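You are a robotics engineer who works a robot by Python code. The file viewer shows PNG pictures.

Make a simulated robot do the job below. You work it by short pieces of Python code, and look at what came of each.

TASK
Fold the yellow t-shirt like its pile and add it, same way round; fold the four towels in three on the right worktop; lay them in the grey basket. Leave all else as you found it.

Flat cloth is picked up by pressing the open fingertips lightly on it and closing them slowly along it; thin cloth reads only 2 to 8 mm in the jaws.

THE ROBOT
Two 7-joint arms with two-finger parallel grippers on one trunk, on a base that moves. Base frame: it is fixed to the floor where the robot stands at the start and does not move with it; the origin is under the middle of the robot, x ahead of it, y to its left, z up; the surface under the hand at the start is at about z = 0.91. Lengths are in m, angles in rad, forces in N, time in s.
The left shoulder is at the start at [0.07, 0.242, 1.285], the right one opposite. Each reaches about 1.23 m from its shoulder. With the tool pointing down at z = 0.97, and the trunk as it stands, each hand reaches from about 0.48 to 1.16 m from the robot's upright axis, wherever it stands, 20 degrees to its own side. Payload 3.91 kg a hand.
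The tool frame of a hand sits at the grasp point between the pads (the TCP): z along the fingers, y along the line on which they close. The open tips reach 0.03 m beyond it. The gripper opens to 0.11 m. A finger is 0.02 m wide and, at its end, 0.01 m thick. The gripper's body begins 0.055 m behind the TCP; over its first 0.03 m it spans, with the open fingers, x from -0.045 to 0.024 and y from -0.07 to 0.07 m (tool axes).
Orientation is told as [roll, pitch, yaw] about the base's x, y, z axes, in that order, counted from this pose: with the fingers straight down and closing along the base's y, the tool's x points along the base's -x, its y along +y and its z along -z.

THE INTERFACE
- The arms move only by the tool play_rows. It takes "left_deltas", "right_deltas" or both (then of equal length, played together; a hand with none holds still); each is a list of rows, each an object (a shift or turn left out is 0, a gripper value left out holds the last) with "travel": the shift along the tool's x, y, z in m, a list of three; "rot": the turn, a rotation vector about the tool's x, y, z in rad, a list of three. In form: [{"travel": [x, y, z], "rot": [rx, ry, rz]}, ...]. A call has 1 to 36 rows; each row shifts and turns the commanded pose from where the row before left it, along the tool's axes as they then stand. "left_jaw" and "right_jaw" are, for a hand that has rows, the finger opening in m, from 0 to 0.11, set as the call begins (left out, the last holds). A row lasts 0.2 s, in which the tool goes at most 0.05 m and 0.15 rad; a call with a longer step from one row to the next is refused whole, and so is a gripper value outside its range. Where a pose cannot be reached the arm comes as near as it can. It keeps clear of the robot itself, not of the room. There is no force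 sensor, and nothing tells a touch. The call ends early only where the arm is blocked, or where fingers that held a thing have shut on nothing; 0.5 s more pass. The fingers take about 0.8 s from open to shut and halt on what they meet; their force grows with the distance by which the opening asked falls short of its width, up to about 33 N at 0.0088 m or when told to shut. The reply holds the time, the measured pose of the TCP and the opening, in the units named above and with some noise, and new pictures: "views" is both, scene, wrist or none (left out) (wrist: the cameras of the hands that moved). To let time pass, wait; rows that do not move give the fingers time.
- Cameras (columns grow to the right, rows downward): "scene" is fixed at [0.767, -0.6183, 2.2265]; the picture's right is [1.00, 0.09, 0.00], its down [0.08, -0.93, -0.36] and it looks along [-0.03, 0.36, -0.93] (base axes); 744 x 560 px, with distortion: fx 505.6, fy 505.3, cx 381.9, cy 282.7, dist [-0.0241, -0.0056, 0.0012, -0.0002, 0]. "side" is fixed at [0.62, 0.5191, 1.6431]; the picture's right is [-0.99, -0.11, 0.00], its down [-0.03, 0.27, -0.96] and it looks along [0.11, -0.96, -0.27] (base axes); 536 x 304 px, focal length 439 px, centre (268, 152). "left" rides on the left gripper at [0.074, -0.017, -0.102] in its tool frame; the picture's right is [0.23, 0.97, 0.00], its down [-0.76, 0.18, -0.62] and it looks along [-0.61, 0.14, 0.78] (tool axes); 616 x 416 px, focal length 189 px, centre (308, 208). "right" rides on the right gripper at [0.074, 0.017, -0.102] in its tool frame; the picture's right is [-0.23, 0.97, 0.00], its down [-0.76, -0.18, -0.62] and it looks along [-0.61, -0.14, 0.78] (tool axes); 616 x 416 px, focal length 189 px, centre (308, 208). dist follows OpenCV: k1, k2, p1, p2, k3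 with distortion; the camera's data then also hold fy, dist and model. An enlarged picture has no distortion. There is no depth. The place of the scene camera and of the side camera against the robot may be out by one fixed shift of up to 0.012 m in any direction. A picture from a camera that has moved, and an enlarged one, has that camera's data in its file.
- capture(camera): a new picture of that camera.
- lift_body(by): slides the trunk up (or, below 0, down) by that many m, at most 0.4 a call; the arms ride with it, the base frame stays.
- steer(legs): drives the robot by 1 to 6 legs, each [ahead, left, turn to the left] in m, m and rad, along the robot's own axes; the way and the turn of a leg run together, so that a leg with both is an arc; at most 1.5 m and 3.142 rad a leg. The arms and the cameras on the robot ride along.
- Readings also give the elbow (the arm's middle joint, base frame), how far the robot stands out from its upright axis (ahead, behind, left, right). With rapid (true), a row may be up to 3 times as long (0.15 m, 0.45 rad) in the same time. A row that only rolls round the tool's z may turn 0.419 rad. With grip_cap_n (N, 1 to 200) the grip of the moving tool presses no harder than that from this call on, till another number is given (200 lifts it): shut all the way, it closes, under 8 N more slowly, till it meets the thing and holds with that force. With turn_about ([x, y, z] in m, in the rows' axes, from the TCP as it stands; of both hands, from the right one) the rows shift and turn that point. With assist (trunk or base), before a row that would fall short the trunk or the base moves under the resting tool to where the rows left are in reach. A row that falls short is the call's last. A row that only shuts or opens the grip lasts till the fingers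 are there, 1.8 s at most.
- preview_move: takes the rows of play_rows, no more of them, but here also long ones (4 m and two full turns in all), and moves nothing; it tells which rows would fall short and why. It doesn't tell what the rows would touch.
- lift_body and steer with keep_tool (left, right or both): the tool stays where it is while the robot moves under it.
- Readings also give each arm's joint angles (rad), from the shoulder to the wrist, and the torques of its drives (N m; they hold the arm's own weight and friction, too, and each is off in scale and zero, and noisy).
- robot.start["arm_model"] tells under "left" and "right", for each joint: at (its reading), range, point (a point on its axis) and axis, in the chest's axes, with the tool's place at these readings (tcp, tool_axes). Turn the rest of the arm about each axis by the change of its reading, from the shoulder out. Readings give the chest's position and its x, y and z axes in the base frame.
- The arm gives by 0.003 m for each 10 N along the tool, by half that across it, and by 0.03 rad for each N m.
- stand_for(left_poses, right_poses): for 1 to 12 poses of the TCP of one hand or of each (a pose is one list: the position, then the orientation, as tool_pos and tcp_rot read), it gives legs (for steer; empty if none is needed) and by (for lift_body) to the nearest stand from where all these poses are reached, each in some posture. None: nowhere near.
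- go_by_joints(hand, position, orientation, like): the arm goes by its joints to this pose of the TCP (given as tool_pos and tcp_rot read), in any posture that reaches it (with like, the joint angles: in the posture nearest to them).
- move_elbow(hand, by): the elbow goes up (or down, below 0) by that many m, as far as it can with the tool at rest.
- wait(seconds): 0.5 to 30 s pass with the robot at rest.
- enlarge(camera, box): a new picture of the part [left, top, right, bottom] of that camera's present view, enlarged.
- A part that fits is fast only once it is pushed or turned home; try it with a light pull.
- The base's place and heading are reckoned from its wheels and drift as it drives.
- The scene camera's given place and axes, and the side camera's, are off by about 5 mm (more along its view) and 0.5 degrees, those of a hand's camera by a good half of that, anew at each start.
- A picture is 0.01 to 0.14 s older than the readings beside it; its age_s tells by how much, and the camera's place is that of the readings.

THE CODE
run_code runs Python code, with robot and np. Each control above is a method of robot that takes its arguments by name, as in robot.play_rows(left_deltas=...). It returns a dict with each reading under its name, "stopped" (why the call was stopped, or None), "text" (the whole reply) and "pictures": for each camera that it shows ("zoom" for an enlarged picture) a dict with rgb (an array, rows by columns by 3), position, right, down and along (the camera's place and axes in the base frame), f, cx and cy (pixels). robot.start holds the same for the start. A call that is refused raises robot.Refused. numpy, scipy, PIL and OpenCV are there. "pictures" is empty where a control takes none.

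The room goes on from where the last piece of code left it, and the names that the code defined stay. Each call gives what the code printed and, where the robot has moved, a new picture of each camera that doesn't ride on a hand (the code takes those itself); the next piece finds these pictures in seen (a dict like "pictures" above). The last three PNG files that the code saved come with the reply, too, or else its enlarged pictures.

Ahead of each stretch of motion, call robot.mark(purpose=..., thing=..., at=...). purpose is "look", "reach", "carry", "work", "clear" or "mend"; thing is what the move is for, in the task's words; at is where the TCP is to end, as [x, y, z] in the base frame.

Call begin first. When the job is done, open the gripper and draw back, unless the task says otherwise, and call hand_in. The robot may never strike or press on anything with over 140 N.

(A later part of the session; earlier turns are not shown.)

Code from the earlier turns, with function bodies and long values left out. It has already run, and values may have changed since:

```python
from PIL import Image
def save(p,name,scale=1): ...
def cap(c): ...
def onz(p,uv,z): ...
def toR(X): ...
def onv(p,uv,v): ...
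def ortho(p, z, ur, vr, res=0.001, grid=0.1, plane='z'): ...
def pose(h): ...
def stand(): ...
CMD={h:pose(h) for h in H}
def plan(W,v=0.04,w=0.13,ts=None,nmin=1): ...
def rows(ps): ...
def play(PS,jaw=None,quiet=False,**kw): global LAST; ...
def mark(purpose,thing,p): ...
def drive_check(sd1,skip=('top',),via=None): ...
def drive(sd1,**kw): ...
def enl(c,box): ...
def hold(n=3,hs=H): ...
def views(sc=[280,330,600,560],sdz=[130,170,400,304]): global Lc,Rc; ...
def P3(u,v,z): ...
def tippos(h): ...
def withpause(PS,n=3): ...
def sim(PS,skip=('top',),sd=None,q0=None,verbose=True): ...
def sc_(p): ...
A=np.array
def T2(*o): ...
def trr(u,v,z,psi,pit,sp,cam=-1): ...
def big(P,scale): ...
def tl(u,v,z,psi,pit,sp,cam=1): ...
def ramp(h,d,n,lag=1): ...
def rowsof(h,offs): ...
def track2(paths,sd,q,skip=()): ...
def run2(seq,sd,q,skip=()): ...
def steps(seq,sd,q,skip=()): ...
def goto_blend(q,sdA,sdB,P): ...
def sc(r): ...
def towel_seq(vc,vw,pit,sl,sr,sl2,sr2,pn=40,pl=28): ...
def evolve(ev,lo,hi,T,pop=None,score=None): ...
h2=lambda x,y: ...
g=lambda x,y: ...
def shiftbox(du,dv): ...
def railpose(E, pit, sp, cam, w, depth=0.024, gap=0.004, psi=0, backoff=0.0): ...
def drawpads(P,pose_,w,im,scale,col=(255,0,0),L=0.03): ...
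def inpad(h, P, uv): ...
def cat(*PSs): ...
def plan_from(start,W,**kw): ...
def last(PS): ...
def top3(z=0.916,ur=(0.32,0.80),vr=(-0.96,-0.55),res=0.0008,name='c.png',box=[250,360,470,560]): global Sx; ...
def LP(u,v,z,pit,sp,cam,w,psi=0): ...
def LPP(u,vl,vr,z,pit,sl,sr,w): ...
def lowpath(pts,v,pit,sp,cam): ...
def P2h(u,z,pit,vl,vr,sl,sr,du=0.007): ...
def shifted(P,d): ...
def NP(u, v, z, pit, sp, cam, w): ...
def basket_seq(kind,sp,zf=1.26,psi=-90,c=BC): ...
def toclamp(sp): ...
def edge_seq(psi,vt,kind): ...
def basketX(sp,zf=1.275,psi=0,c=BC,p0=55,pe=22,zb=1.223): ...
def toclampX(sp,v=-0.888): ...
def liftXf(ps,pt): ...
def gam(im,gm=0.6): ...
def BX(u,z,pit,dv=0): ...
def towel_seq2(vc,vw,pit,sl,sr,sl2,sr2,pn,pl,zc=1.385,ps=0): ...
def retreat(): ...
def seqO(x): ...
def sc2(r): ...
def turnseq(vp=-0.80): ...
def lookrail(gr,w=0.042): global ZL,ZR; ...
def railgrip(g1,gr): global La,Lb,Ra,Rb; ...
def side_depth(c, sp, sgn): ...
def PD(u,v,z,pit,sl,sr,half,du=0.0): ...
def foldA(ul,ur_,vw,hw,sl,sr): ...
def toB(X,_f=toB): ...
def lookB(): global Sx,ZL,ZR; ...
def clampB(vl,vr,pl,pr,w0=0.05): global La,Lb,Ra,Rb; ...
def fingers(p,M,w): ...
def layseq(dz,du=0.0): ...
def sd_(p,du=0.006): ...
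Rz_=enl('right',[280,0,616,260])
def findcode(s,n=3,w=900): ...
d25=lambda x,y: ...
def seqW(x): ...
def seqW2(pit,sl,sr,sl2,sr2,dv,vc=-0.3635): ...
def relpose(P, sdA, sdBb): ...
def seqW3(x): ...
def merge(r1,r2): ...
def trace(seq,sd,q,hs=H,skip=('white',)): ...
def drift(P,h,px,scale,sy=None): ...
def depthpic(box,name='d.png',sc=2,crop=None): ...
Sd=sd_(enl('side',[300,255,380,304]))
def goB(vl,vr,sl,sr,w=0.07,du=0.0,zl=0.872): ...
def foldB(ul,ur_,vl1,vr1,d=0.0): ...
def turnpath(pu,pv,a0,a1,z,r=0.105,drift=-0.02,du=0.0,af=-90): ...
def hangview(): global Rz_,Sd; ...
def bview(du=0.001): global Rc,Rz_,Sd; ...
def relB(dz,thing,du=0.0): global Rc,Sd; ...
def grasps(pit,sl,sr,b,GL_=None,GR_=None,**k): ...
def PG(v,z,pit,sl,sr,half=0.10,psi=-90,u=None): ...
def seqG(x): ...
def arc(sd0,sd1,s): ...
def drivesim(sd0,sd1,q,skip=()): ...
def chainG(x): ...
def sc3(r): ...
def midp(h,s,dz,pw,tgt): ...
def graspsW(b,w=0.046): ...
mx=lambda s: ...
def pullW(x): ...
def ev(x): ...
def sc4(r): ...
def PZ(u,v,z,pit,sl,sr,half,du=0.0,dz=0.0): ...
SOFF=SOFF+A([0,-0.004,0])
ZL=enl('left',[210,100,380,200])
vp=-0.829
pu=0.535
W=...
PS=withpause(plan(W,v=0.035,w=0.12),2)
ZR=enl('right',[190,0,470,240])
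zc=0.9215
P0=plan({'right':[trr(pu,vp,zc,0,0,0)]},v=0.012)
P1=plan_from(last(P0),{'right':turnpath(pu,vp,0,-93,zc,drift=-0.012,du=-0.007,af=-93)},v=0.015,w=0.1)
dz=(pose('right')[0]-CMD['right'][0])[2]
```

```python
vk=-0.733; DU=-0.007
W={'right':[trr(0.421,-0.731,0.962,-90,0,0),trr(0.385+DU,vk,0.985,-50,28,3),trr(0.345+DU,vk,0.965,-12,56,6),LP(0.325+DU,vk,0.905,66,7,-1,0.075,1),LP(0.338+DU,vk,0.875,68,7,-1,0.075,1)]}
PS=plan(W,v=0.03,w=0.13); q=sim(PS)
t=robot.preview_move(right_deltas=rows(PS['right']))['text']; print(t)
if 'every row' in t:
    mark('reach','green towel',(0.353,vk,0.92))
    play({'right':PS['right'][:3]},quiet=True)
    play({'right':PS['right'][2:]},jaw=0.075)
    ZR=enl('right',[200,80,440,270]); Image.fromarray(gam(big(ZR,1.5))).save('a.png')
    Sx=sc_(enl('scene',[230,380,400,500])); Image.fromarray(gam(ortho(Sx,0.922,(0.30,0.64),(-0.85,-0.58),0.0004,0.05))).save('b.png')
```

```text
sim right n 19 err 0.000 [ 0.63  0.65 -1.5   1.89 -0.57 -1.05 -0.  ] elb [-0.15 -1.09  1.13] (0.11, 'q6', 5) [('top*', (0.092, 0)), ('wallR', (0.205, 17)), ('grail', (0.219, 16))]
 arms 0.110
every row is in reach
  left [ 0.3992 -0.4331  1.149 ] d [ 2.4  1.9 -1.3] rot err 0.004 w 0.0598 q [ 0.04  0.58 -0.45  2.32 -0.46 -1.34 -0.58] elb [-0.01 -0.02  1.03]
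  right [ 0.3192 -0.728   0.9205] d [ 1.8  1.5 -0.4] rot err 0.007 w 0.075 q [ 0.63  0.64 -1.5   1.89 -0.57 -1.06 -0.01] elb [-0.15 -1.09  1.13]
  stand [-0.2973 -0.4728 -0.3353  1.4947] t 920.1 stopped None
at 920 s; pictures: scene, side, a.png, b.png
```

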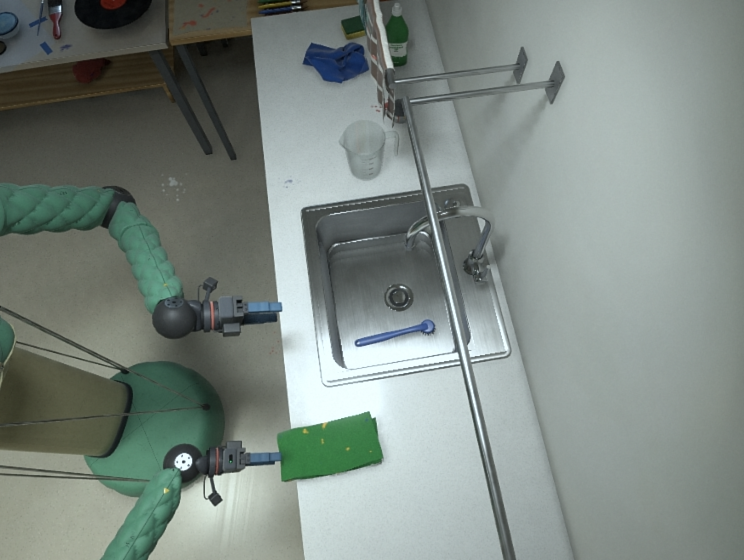

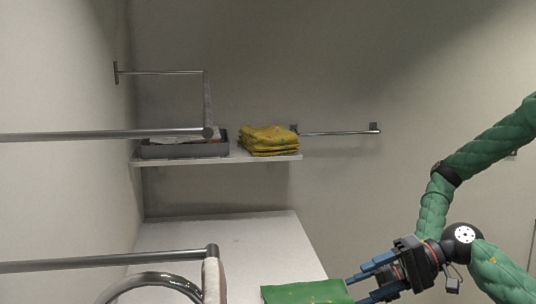

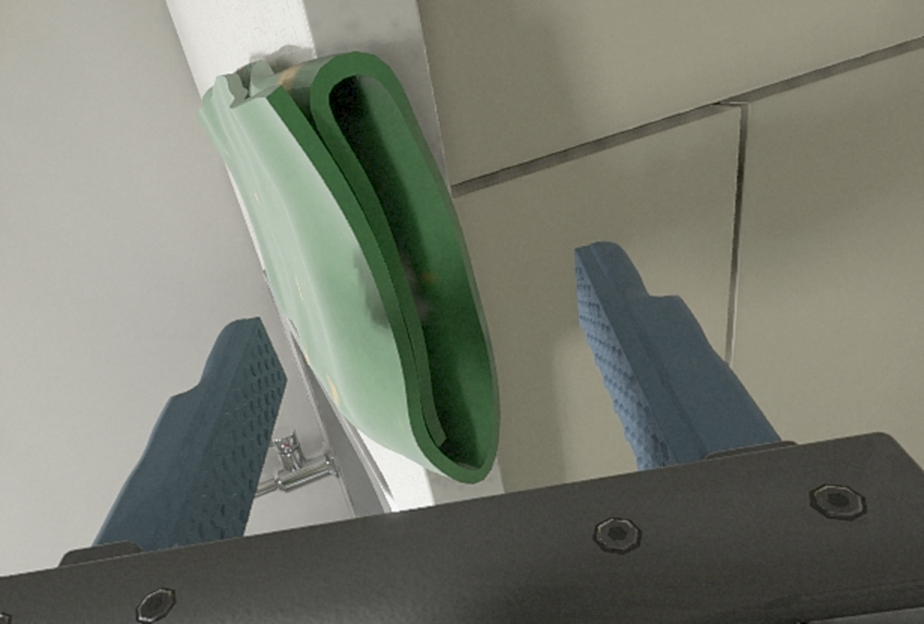

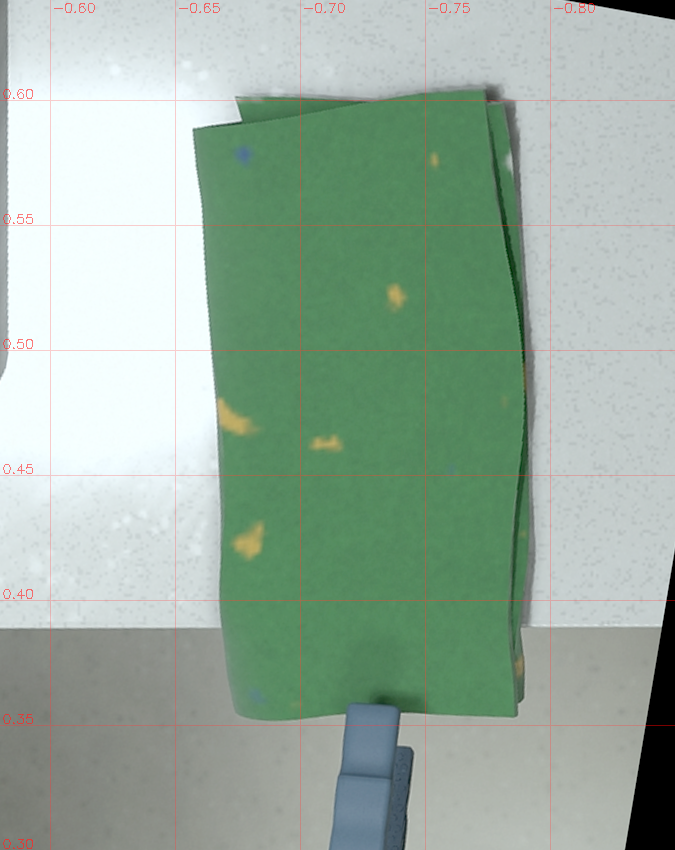

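```python
W={'right':[LP(0.353,vk,0.872,68,7,-1,0.075,1),LP(0.375,vk,0.876,68,7,-1,0.075,1),LP(0.379,vk,0.896,68,7,-1,0.075,1)]}
play(plan(W,v=0.014,w=0.1),quiet=True)
Ra=enl('right',[200,80,440,270])
play({'right':ramp('right',(-0.011,0,-0.012),6,1)},jaw=0.0,grip_cap_n=25)
Rb=enl('right',[200,80,440,270])
Image.fromarray(gam(np.hstack([big(Ra,1.25),big(Rb,1.25)]))).save('a.png')
print(tippos('right'))
Sx=sc_(enl('scene',[230,380,400,500])); Image.fromarray(gam(big(Sx,1.2))).save('b.png')
Wl={'right':[trr(0.398,vk,0.975,1,63,7),trr(0.448,vk,1.06,1,56,7),trr(0.498,vk-0.01,1.135,1,53,7),trr(0.525,-0.78,1.21,1,53,7),trr(0.525,-0.91,1.34,0,60,7),trr(0.525,-1.02,1.49,0,65,7),trr(0.52,-1.115,1.575,0,65,7)]}
PS=plan(Wl,v=0.03,w=0.1); q=sim(PS)
sdB3=A([-0.13,-0.455,-0.335,1.494])
drivesim(stand(),sdB3,q,('top',))
seqB=[('over',{'right':[trr(0.69,-1.225,1.58,0,64,7),BX(0.79,1.578,62),BX(0.89,1.565,60)]}),('lay',{'right':layseq(0.055,-0.006)}),('up',{'right':[BX(0.727,1.425,25,0.01),BX(0.712,1.475,38,0.04)]})]
steps(seqB,sdB3,q,skip=('basket',))
```

```text
left [ 0.3988 -0.433   1.1491] d [ 2.   2.  -1.2] rot err 0.004 w 0.0598 q [ 0.04  0.58 -0.45  2.32 -0.46 -1.34 -0.57] elb [-0.01 -0.02  1.04]
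  right [ 0.3555 -0.7284  0.9298] d [ 1.1  1.2 -0.1] rot err 0.007 w 0.0085 q [ 0.67  0.61 -1.48  1.84 -0.52 -1.03 -0.03] elb [-0.12 -1.09  1.14]
  stand [-0.2973 -0.4728 -0.3353  1.4955] t 925.8 stopped None
[ 0.382  -0.7328  0.9188]
 sim right n 31 err 0.000 [ 1.48  0.95 -1.11  1.71  0.97 -0.97 -1.02] elb [-0.12 -1.24  1.48] (0.56, 'q4', 5) [('wallR', (0.077, 31)), ('top*', (0.087, 0)), ('grail', (0.103, 17))]
 arms 0.175
[-0.3  -0.47 -0.34  1.5 ] [('left', array([ 0.4 , -0.43,  1.15]), array([-0.  , -0.02,  1.03]), [('jug', 0.358)]), ('right', array([ 0.49, -1.11,  1.59]), array([-0.12, -1.24,  1.48]), [('wallR', 0.077)])]
[-0.27 -0.47 -0.34  1.5 ] [('left', array([ 0.43, -0.43,  1.15]), array([ 0.02, -0.01,  1.03]), [('jug', 0.341)]), ('right', array([ 0.52, -1.11,  1.59]), array([-0.09, -1.23,  1.48]), [('wallR', 0.08)])]
[-0.24 -0.47 -0.34  1.5 ] [('left', array([ 0.45, -0.42,  1.15]), array([ 0.05, -0.01,  1.03]), [('tap', 0.316)]), ('right', array([ 0.55, -1.11,  1.59]), array([-0.06, -1.23,  1.48]), [('wallR', 0.083)])]
[-0.21 -0.46 -0.34  1.5 ] [('left', array([ 0.48, -0.42,  1.15]), array([ 0.08, -0.01,  1.03]), [('tap', 0.288)]), ('right', array([ 0.58, -1.1 ,  1.59]), array([-0.03, -1.23,  1.48]), [('wallR', 0.086)])]
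[-0.19 -0.46 -0.34  1.5 ] [('left', array([ 0.51, -0.42,  1.15]), array([ 0.11, -0.01,  1.03]), [('tap', 0.26)]), ('right', array([ 0.6 , -1.1 ,  1.59]), array([-0.01, -1.22,  1.48]), [('wallR', 0.089)])]
[-0.16 -0.46 -0.34  1.5 ] [('left', array([ 0.54, -0.41,  1.15]), array([ 0.14, -0.  ,  1.03]), [('tap', 0.233)]), ('right', array([ 0.63, -1.1 ,  1.59]), array([ 0.02, -1.22,  1.48]), [('wallR', 0.092)])]
[-0.13 -0.46 -0.34  1.5 ] [('left', array([ 0.56, -0.41,  1.15]), array([0.16, 0.  , 1.03]), [('tap', 0.205)]), ('right', array([ 0.66, -1.09,  1.59]), array([ 0.05, -1.22,  1.48]), [('wallR', 0.095)])]
over   ((0.03, 'r wallR s9 4'), 0.0, (0.69, 'r q4 4'), (0.33, 'r q4 3')) (array([ 1.61,  0.53, -1.12,  0.72,  1.23, -0.84, -1.64]), array([ 0.24, -1.1 ,  1.53]))
lay    ((0.029, 'r wallR s9 0'), 0.0, (0.58, 'r q6 4'), (0.23, 'r q6 3')) (array([ 1.5 ,  0.66, -1.3 ,  0.93,  1.28, -1.43, -1.59]), array([ 0.19, -1.14,  1.47]))
up     ((0.042, 'r wallR s9 0'), 0.0, (0.6, 'r q6 0'), (0.26, 'r q4 1')) (array([ 1.54,  0.85, -1.21,  1.32,  1.23, -1.26, -1.36]), array([ 0.1 , -1.2 ,  1.49]))
at 926 s; pictures: scene, side, a.png, b.png
```

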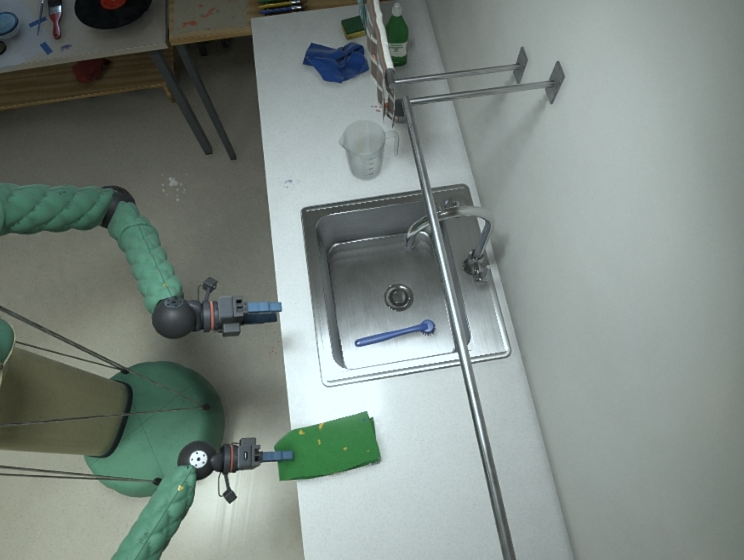

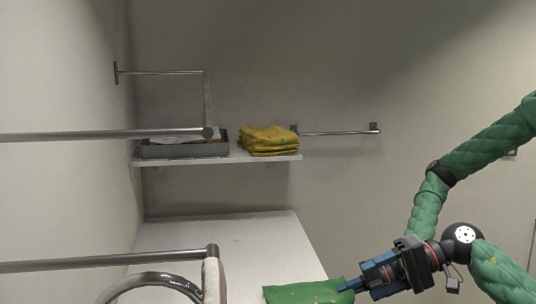

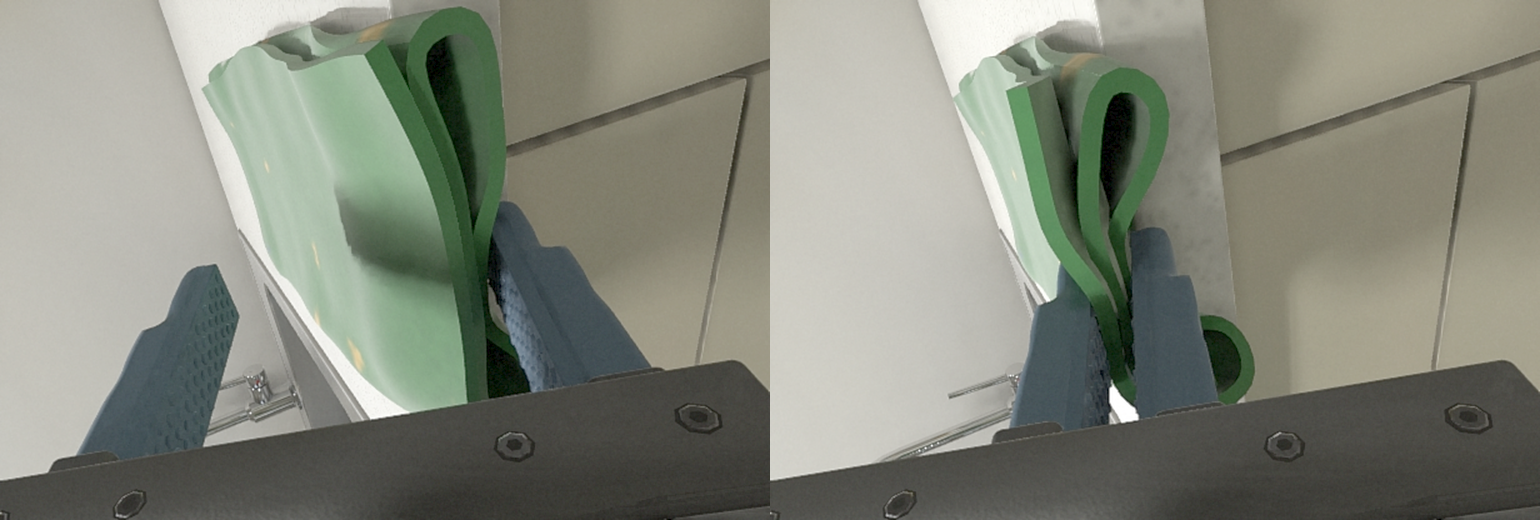

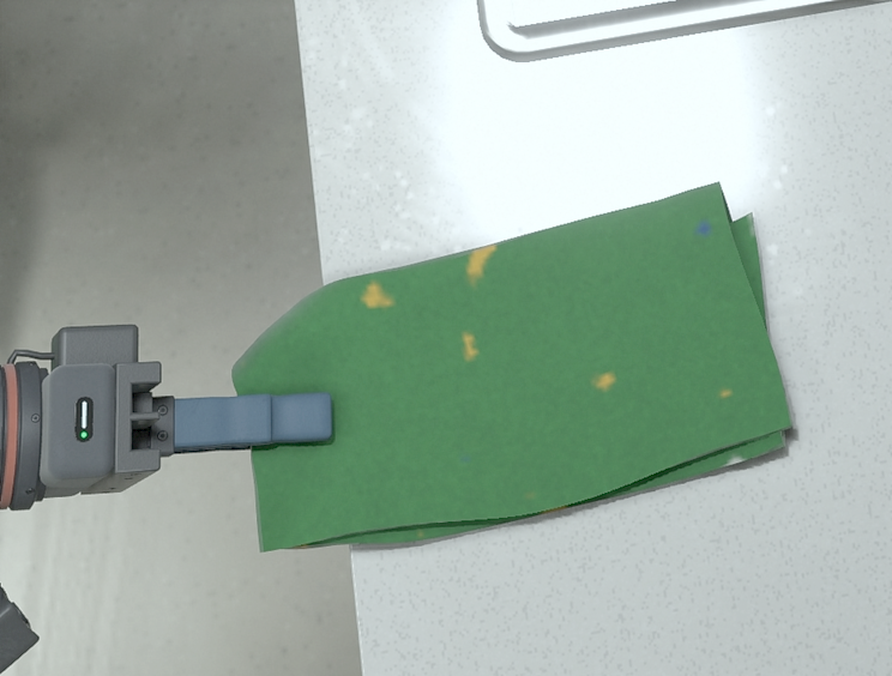

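```python
Rb=enl('right',[250,100,410,260]); Lb=enl('left',[40,200,260,340]); Dn=sd_(enl('side',[310,262,380,304]),0.003)
Image.fromarray(gam(np.hstack([big(Rb,1.25),big(Lb,1.25)]))).save('a.png'); Image.fromarray(gam(big(Dn,2))).save('b.png')
```

```text
at 926 s; pictures: a.png, b.png
```

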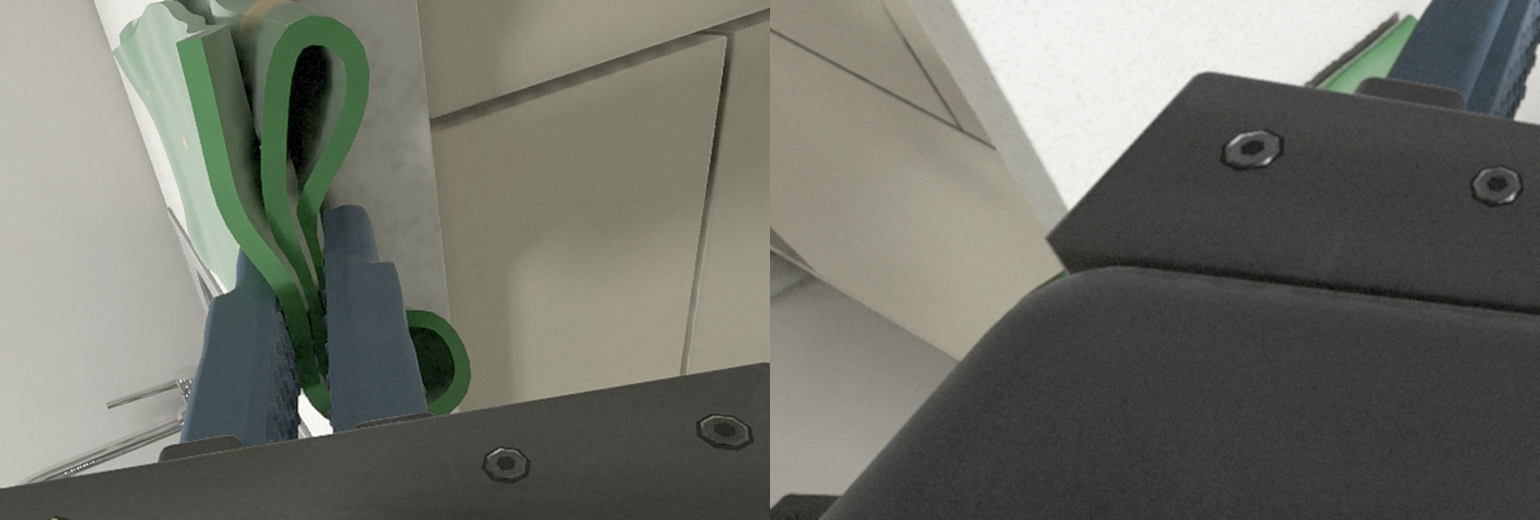

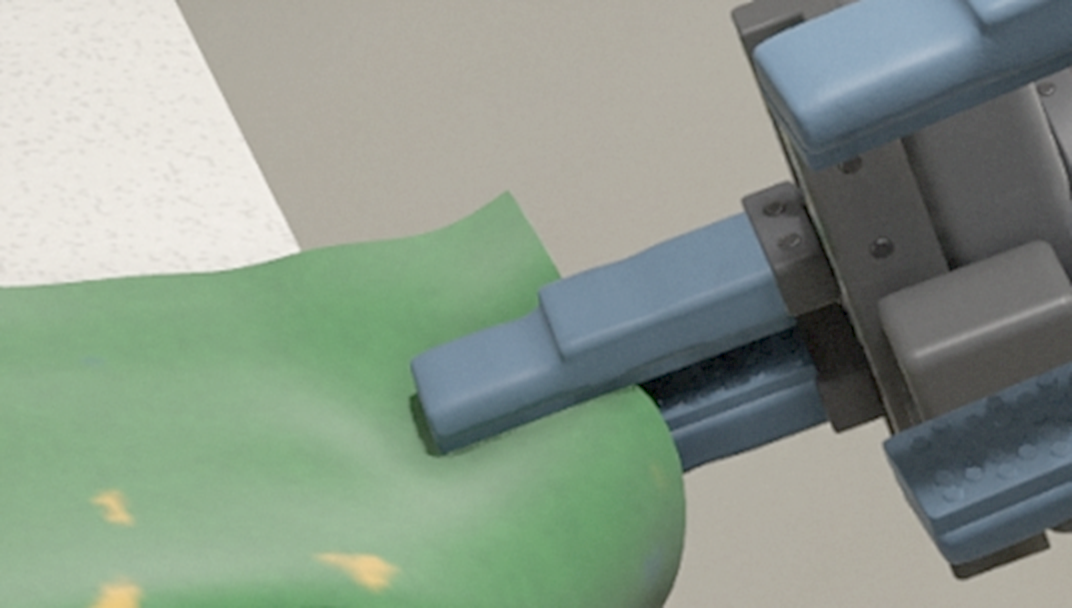

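```python
mark('carry','green towel',(0.72,-1.255,1.345))
play(PS)
drive_check(sdB3)
views(sc=[230,380,520,560],sdz=[200,10,360,130])
```

```text
left [ 0.3986 -0.4347  1.1493] d [ 1.8  0.3 -1. ] rot err 0.004 w 0.0598 q [ 0.04  0.58 -0.45  2.33 -0.46 -1.34 -0.58] elb [-0.01 -0.02  1.03]
  right [ 0.4947 -1.1079  1.5888] d [1.7 3.4 1.2] rot err 0.005 w 0.0085 q [ 1.48  0.95 -1.1   1.72  0.95 -0.99 -1.  ] elb [-0.12 -1.24  1.48]
  stand [-0.2973 -0.4728 -0.3353  1.4944] t 933.4 stopped None
[(('right', 'wallR'), 0.078), (('right', 'rail'), 0.134), (('right', 'brk'), 0.145), (('right', 'grail'), 0.158), (('left', 'tap'), 0.206)]
at 934 s; pictures: scene, side, a.png, b.png
```

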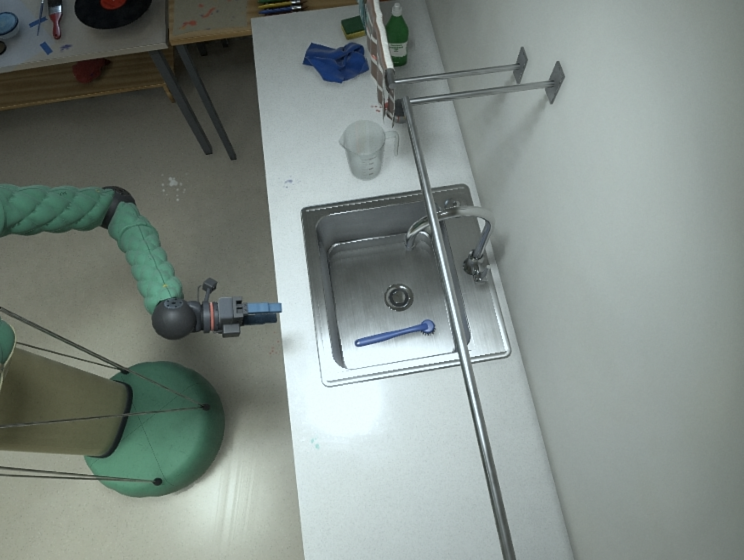

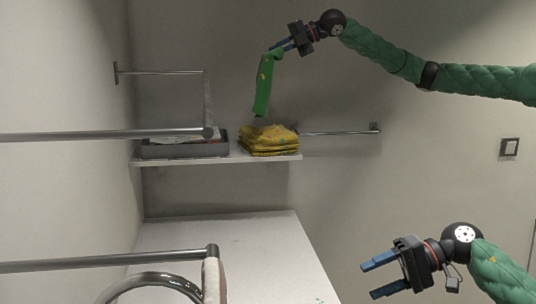

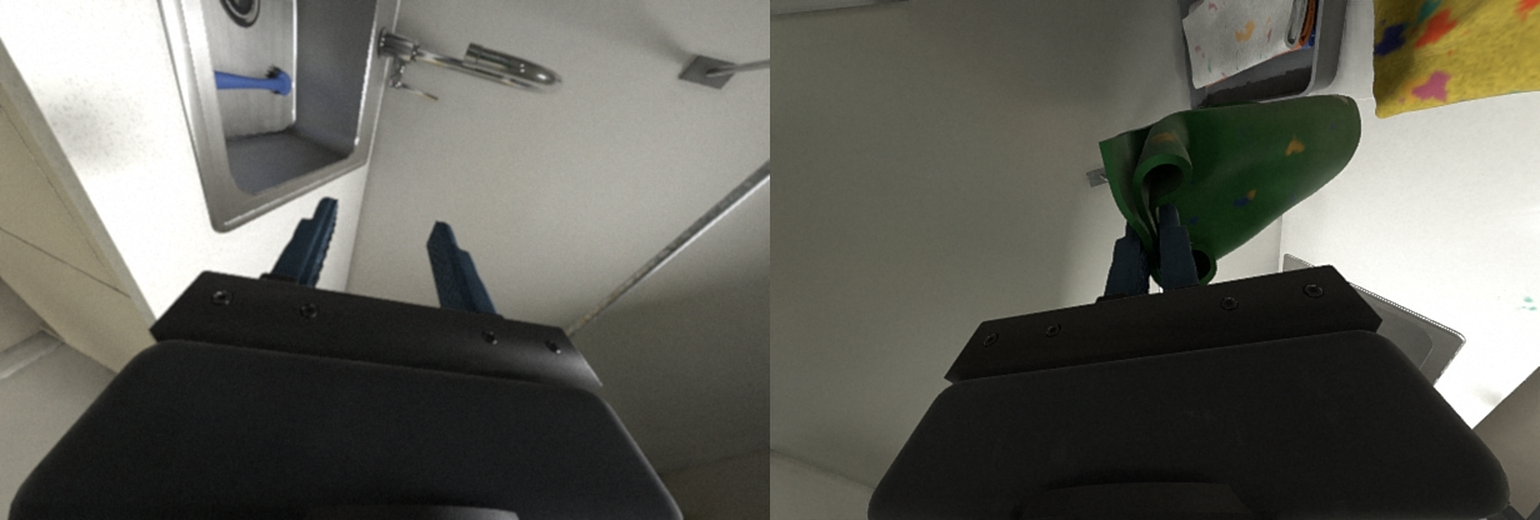

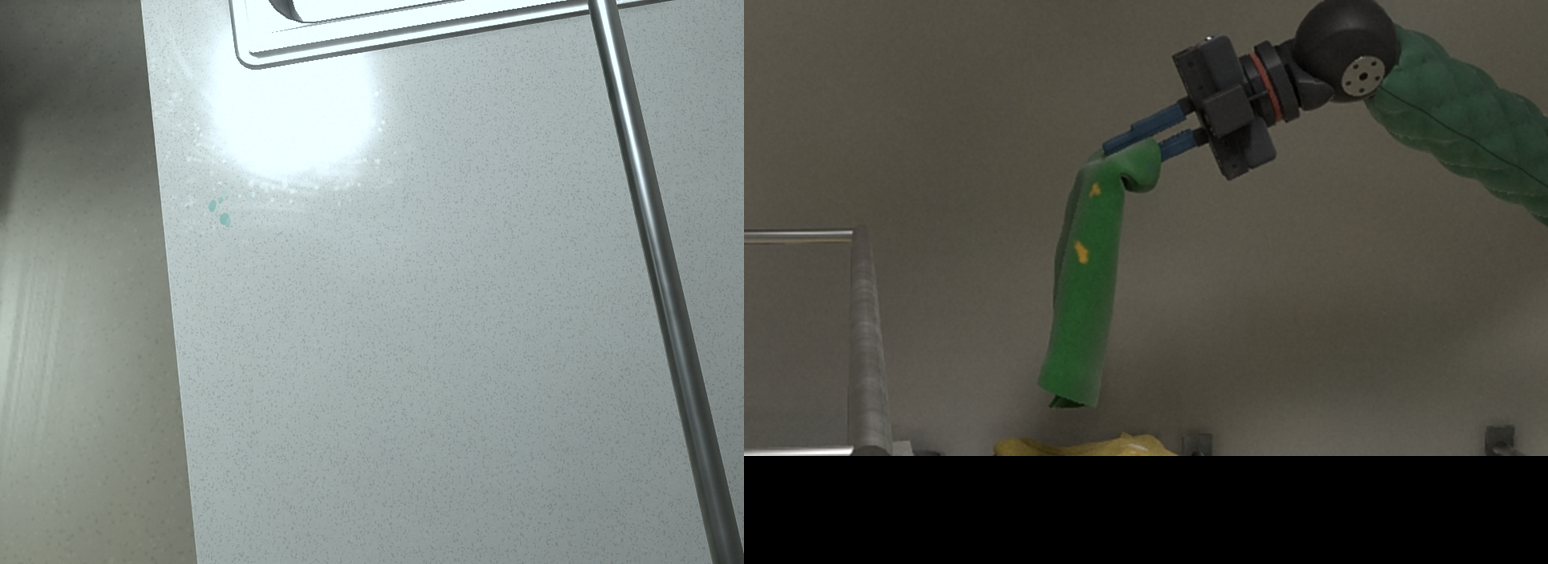

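```python
sdB3=A([-0.135,-0.465,-0.34,1.494]); drive_check(sdB3)
drive(sdB3)
print(tippos('right'))
Rc=cap('right')
Image.fromarray(gam(np.hstack([big(Rc,1.5),np.pad(ortho(Rc,1.27,(0.62,1.02),(-1.42,-1.08),0.00065,0.05),((0,30),(0,0),(0,0)))[:624]]))).save('a.png')
```

```text
[(('right', 'wallR'), 0.078), (('right', 'rail'), 0.141), (('right', 'brk'), 0.152), (('right', 'grail'), 0.154), (('left', 'tap'), 0.215)]
  left [ 0.5632 -0.4285  1.149 ] d [0. 0. 0.] rot err 0.000 w 0.0598 q [ 0.04  0.58 -0.45  2.33 -0.46 -1.34 -0.58] elb [ 0.16 -0.01  1.03]
  right [ 0.6564 -1.1015  1.5884] d [0. 0. 0.] rot err 0.000 w 0.0085 q [ 1.48  0.95 -1.1   1.72  0.95 -0.99 -1.  ] elb [ 0.04 -1.23  1.48]
  stand [-0.1294 -0.4679 -0.3413  1.4943] t 936.8 stopped None
[ 0.6834 -1.1053  1.5758]
at 937 s; pictures: scene, side, a.png
```

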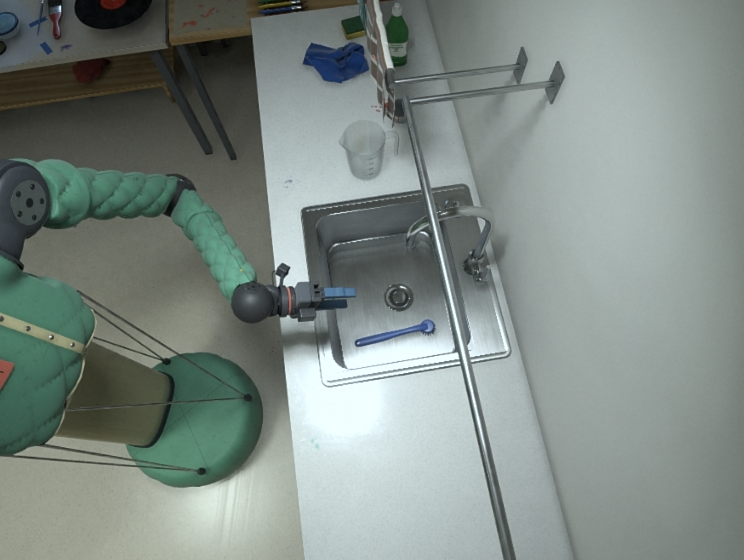

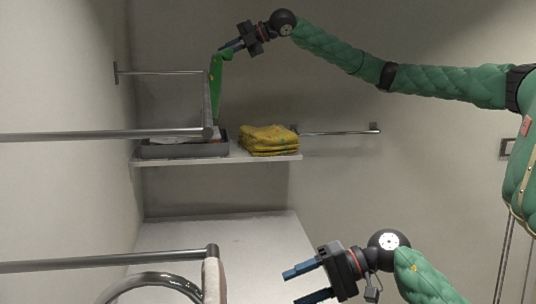

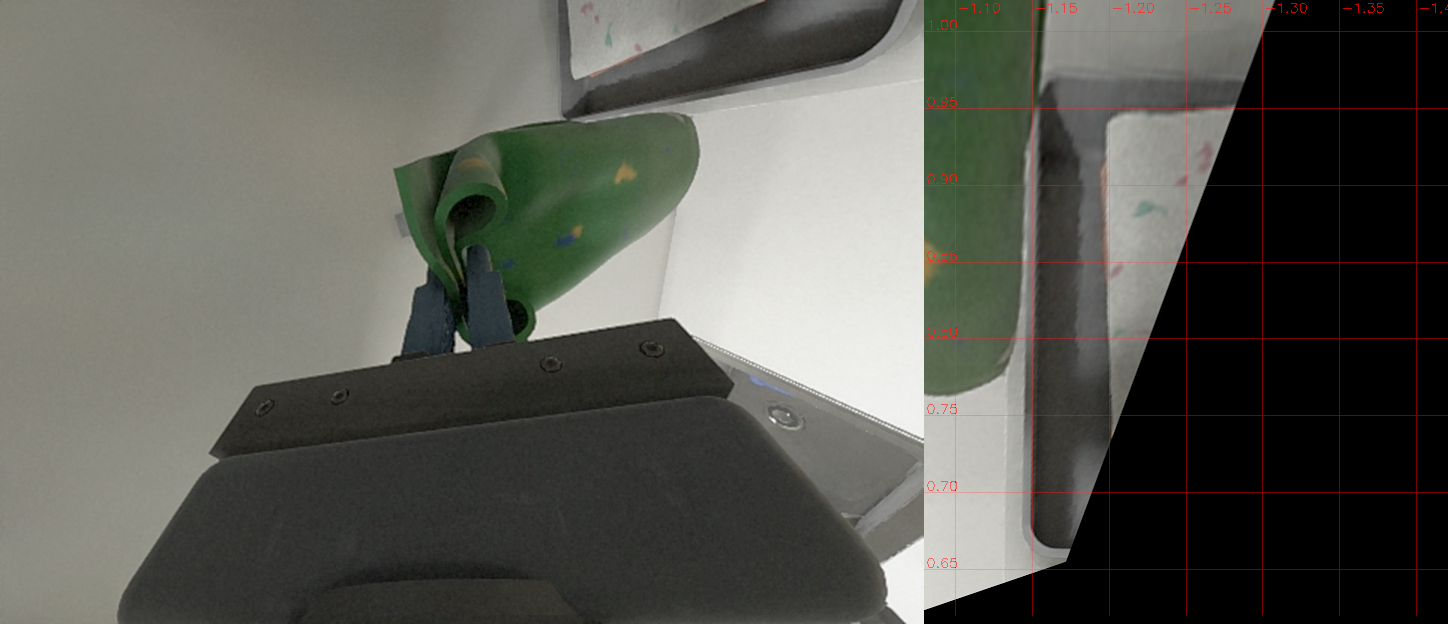

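```python
BC=(0.820,-1.255)
PS=plan({'right':[trr(0.695,-1.222,1.58,0,64,7),BX(0.79,1.578,62),BX(0.89,1.562,60)]},v=0.025,w=0.1); sim(PS,skip=('top','basket'))
t=robot.preview_move(right_deltas=rows(PS['right']))['text']; print(t)
if 'every row' in t: play(PS)
def hangview(z=1.275):
    global Sd,Rz_
    Sd=sd_(enl('side',[125,45,245,170]),0.005); Rz_=enl('right',[280,0,616,260])
    G=lambda im:(255*(im/255.)**0.7).astype('u1')
    Image.fromarray(G(big(Sd,2))).save('a.png'); Image.fromarray(G(big(Rz_,2))).save('b.png')
    Image.fromarray(G(ortho(cap('right'),z,(0.75,1.02),(-1.42,-1.10),0.0006,0.05))).save('c.png')
    print(tippos('right'))
hangview()
```

```text
sim right n 18 err 0.000 [ 1.6   0.54 -1.12  0.77  1.2  -0.85 -1.59] elb [ 0.24 -1.11  1.52] (0.74, 'q4', 18) [('wallR', (0.033, 18)), ('rail', (0.116, 14)), ('brk', (0.141, 18))]
 arms 0.345
every row is in reach
  left [ 0.5627 -0.4282  1.1492] d [-0.5  0.3  0.2] rot err 0.000 w 0.0598 q [ 0.03  0.58 -0.45  2.33 -0.46 -1.34 -0.57] elb [ 0.16 -0.01  1.03]
  right [ 0.8649 -1.2529  1.5767] d [ 0.4  0.7 -0.2] rot err 0.002 w 0.0085 q [ 1.6   0.54 -1.12  0.79  1.18 -0.85 -1.57] elb [ 0.22 -1.11  1.52]
  stand [-0.1295 -0.4679 -0.3413  1.4949] t 943.3 stopped None
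[ 0.89   -1.2587  1.562 ]
at 944 s; pictures: scene, side, a.png, b.png, c.png
```

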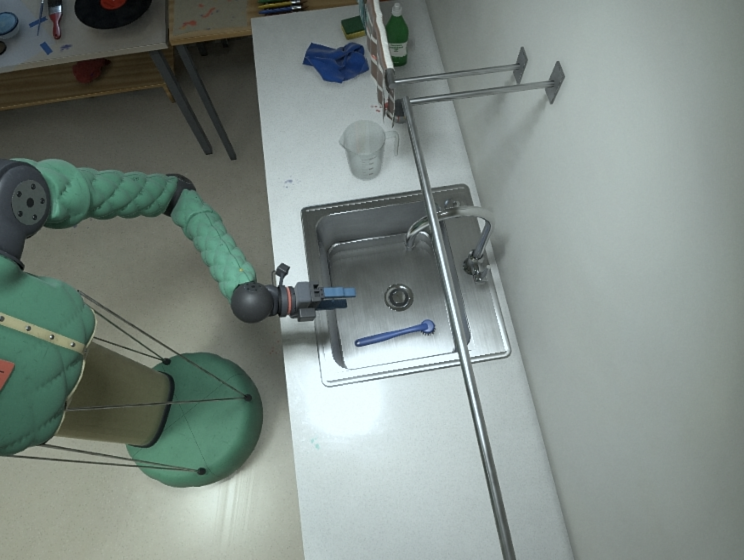

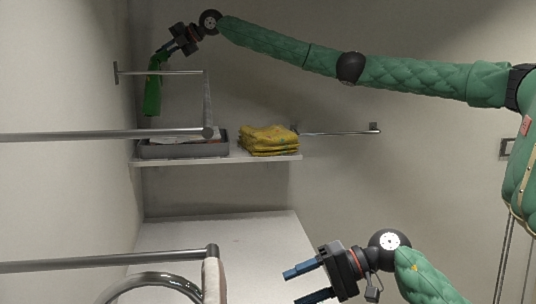

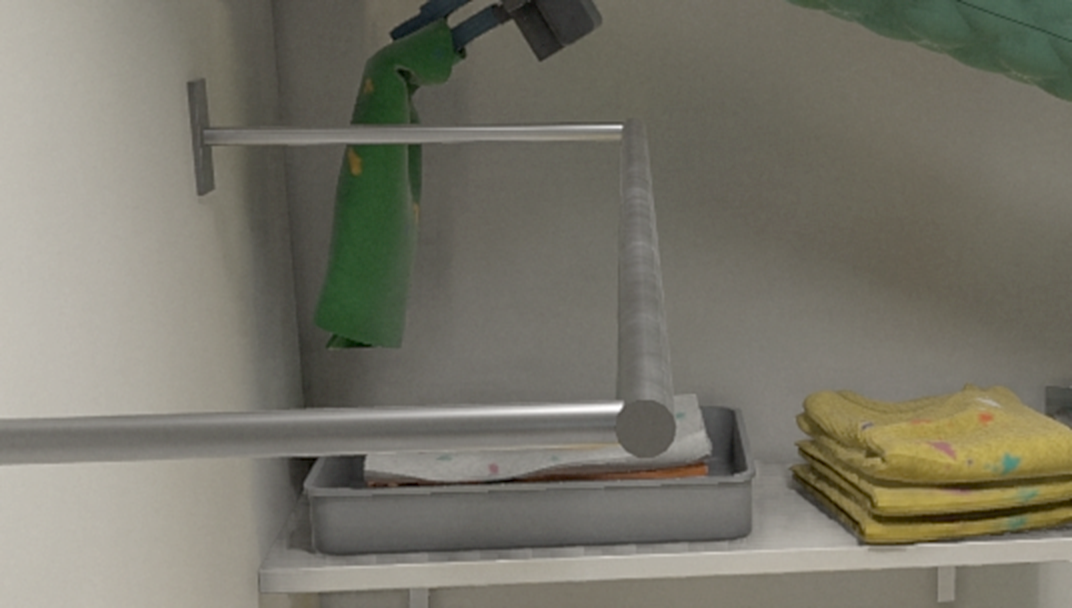

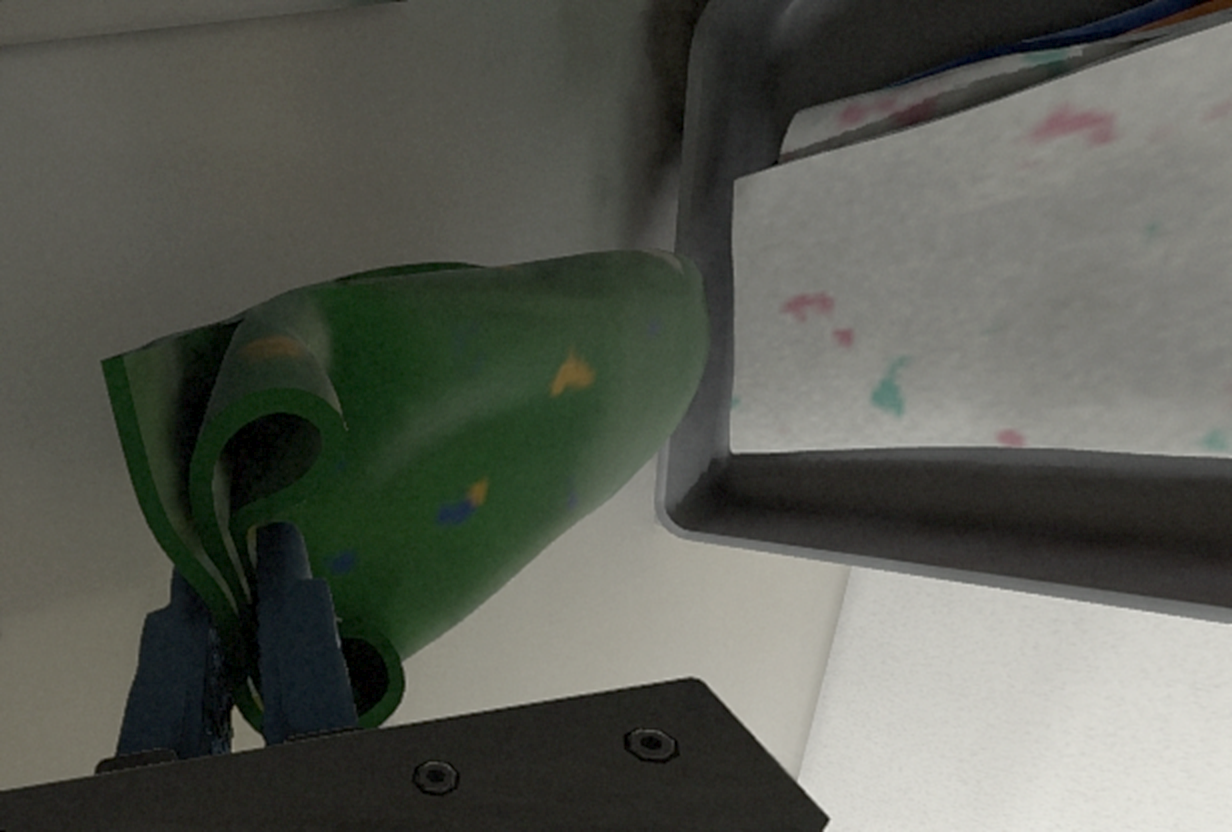

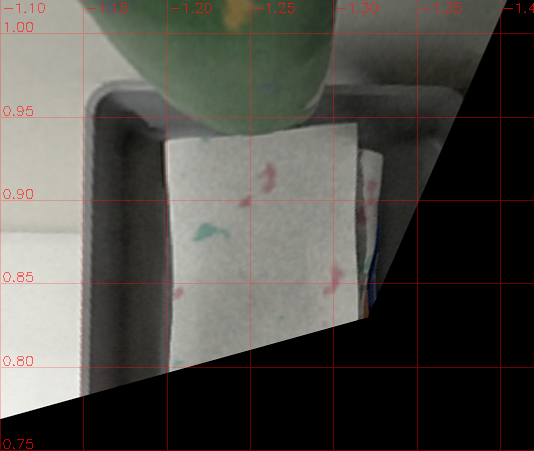

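```python
print('mid',T2((Sd,h2(401,348)),(Rz_,h2(708,335))),'left edge',onv(Sd,h2(315,322),-1.205))
print('white far-left',T2((Sd,h2(365,472)),(Rz_,h2(731,452))),'pink',T2((Sd,h2(493,469)),(Rz_,h2(1011,438))),'teal',T2((Sd,h2(443,457)),(Rz_,h2(888,393))))
print([toR(onz(Rz_,h2(*p),1.345)).round(3) for p in ((650,250),(695,265),(708,335),(690,400),(640,470))])
```

```text
mid (array([ 0.918, -1.264,  1.338]), array([0.0019, 0.0019])) left edge [ 0.9713 -1.205   1.3706]
white far-left (array([ 0.943, -1.195,  1.262]), array([0.0001, 0.0001])) pink (array([ 0.85 , -1.202,  1.259]), array([0.0019, 0.0019])) teal (array([ 0.888, -1.221,  1.264]), array([0.0021, 0.0021]))
[array([ 0.936, -1.298,  1.345]), array([ 0.918, -1.29 ,  1.345]), array([ 0.912, -1.265,  1.345]), array([ 0.916, -1.242,  1.345]), array([ 0.935, -1.213,  1.345])]
at 944 s; pictures: none, as the robot has not moved
```

```python
W={'right':[BX(u,z,p,dv) for u,z,p,dv in ((0.899,1.52,59,-0.001),(0.909,1.50,58,-0.002),(0.913,1.487,58,-0.002),(0.909,1.473,57,-0.002),(0.885,1.451,53,-0.003),(0.836,1.413,43,-0.005),(0.785,1.372,31,-0.007),(0.751,1.341,21,-0.009),(0.737,1.322,16,-0.009))]}
PS=plan(W,v=0.015,w=0.08); sim(PS,skip=('top','basket'))
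play(PS)
bview(0.005)
```

```text
sim right n 25 err 0.000 [ 1.49  0.66 -1.29  0.95  1.27 -1.43 -1.58] elb [ 0.19 -1.16  1.47] (0.57, 'q6', 25) [('wallR', (0.027, 23)), ('pile', (0.08, 25)), ('rail', (0.093, 12))]
 arms 0.345
  left [ 0.5624 -0.4287  1.1493] d [-0.8 -0.2  0.3] rot err 0.000 w 0.0598 q [ 0.03  0.58 -0.45  2.33 -0.46 -1.34 -0.57] elb [ 0.16 -0.01  1.03]
  right [ 0.7275 -1.2565  1.3515] d [-1.5 -0.9  0.9] rot err 0.006 w 0.0085 q [ 1.49  0.67 -1.28  0.97  1.25 -1.44 -1.57] elb [ 0.17 -1.16  1.47]
  stand [-0.1295 -0.4679 -0.3413  1.4948] t 950.6 stopped None
at 951 s; pictures: scene, side, a.png, b.png
```

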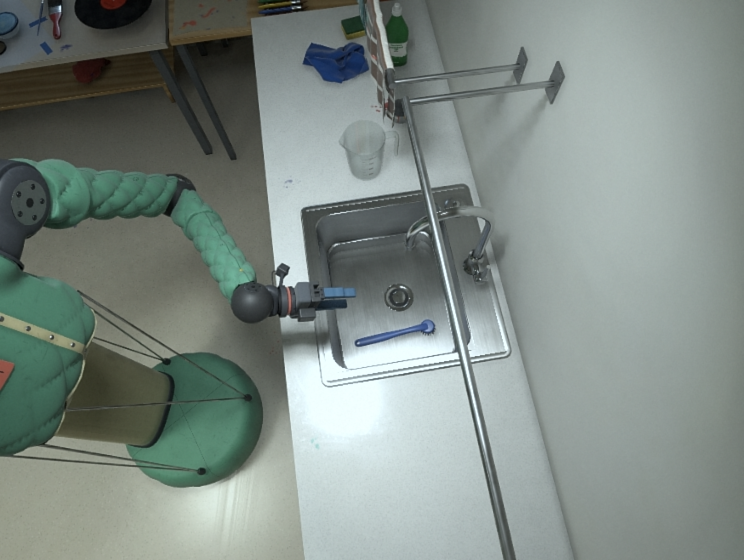

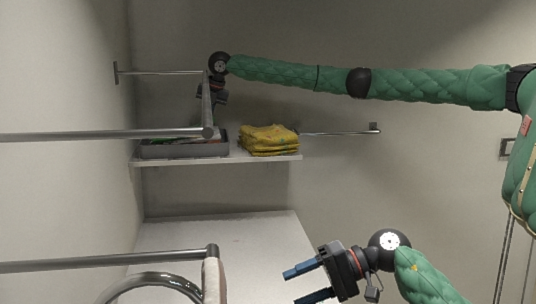

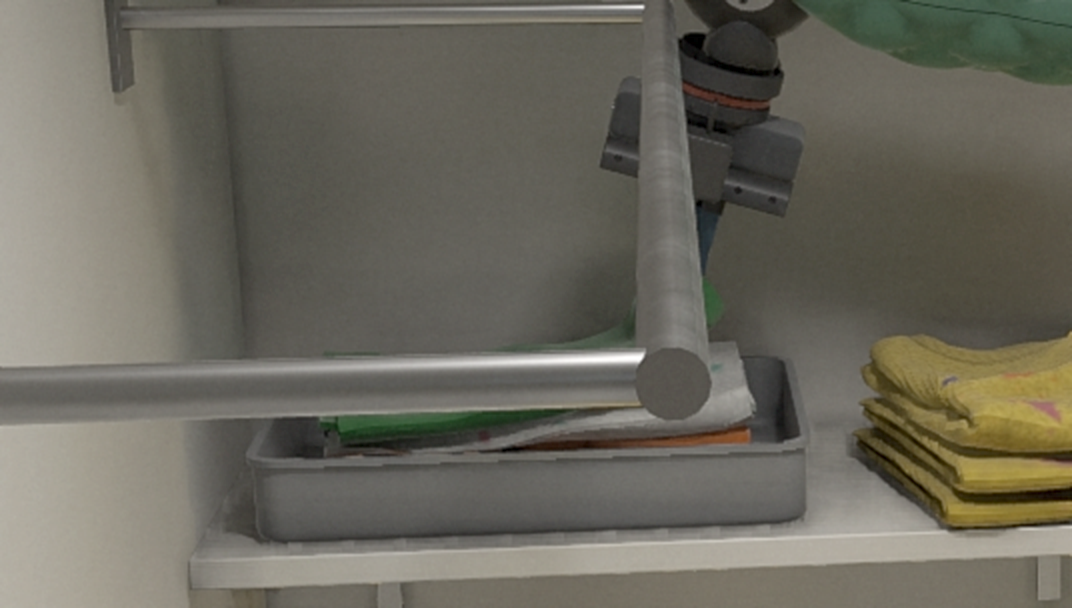

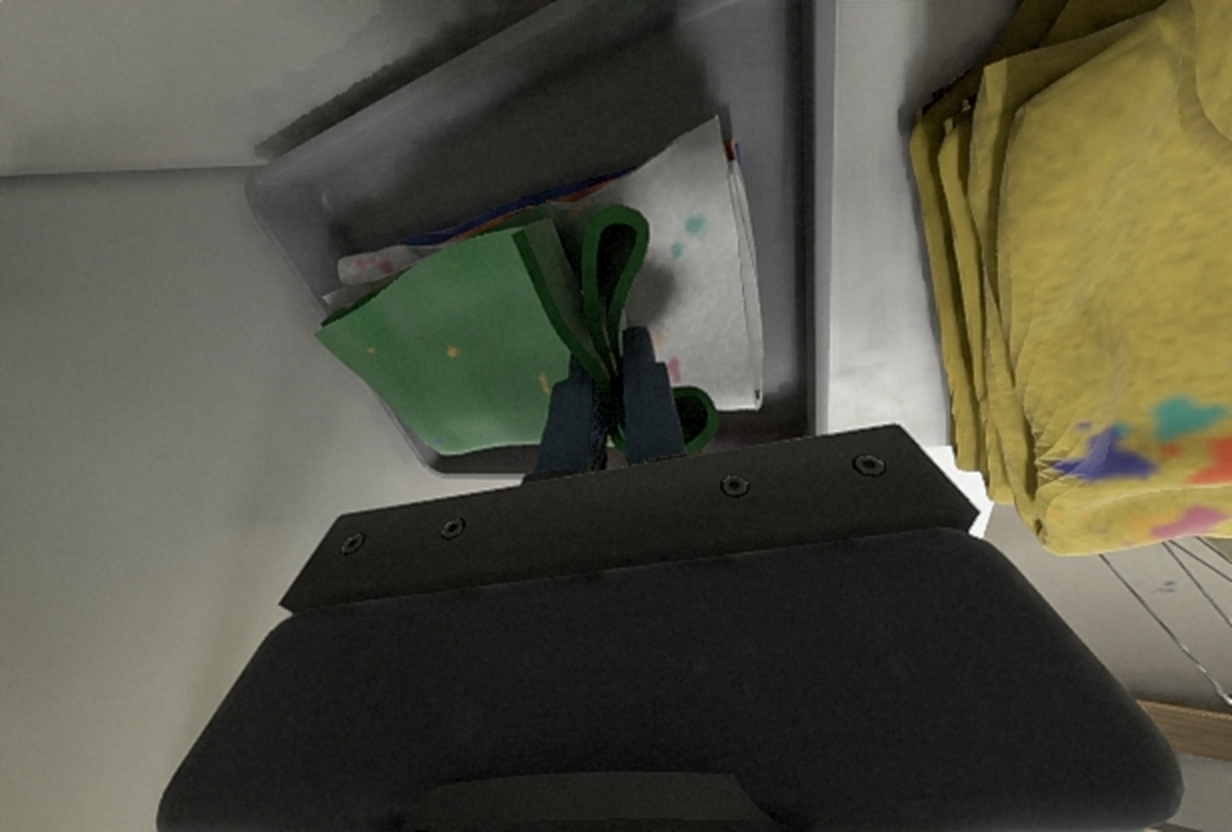

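```python
mark('clear','green towel',P3(0.715,-1.21,1.48))
play(hold(1,['right']),jaw=0.03)
bview(0.005)
```

```text
left [ 0.5624 -0.4287  1.1494] d [-0.8 -0.2  0.4] rot err 0.000 w 0.0598 q [ 0.03  0.58 -0.45  2.33 -0.46 -1.34 -0.57] elb [ 0.16 -0.01  1.03]
  right [ 0.7278 -1.2572  1.3513] d [-1.2 -1.6  0.7] rot err 0.004 w 0.0304 q [ 1.49  0.67 -1.27  0.96  1.25 -1.44 -1.57] elb [ 0.17 -1.16  1.47]
  stand [-0.1295 -0.4679 -0.3413  1.4948] t 951.5 stopped None
at 952 s; pictures: scene, side, a.png, b.png
```

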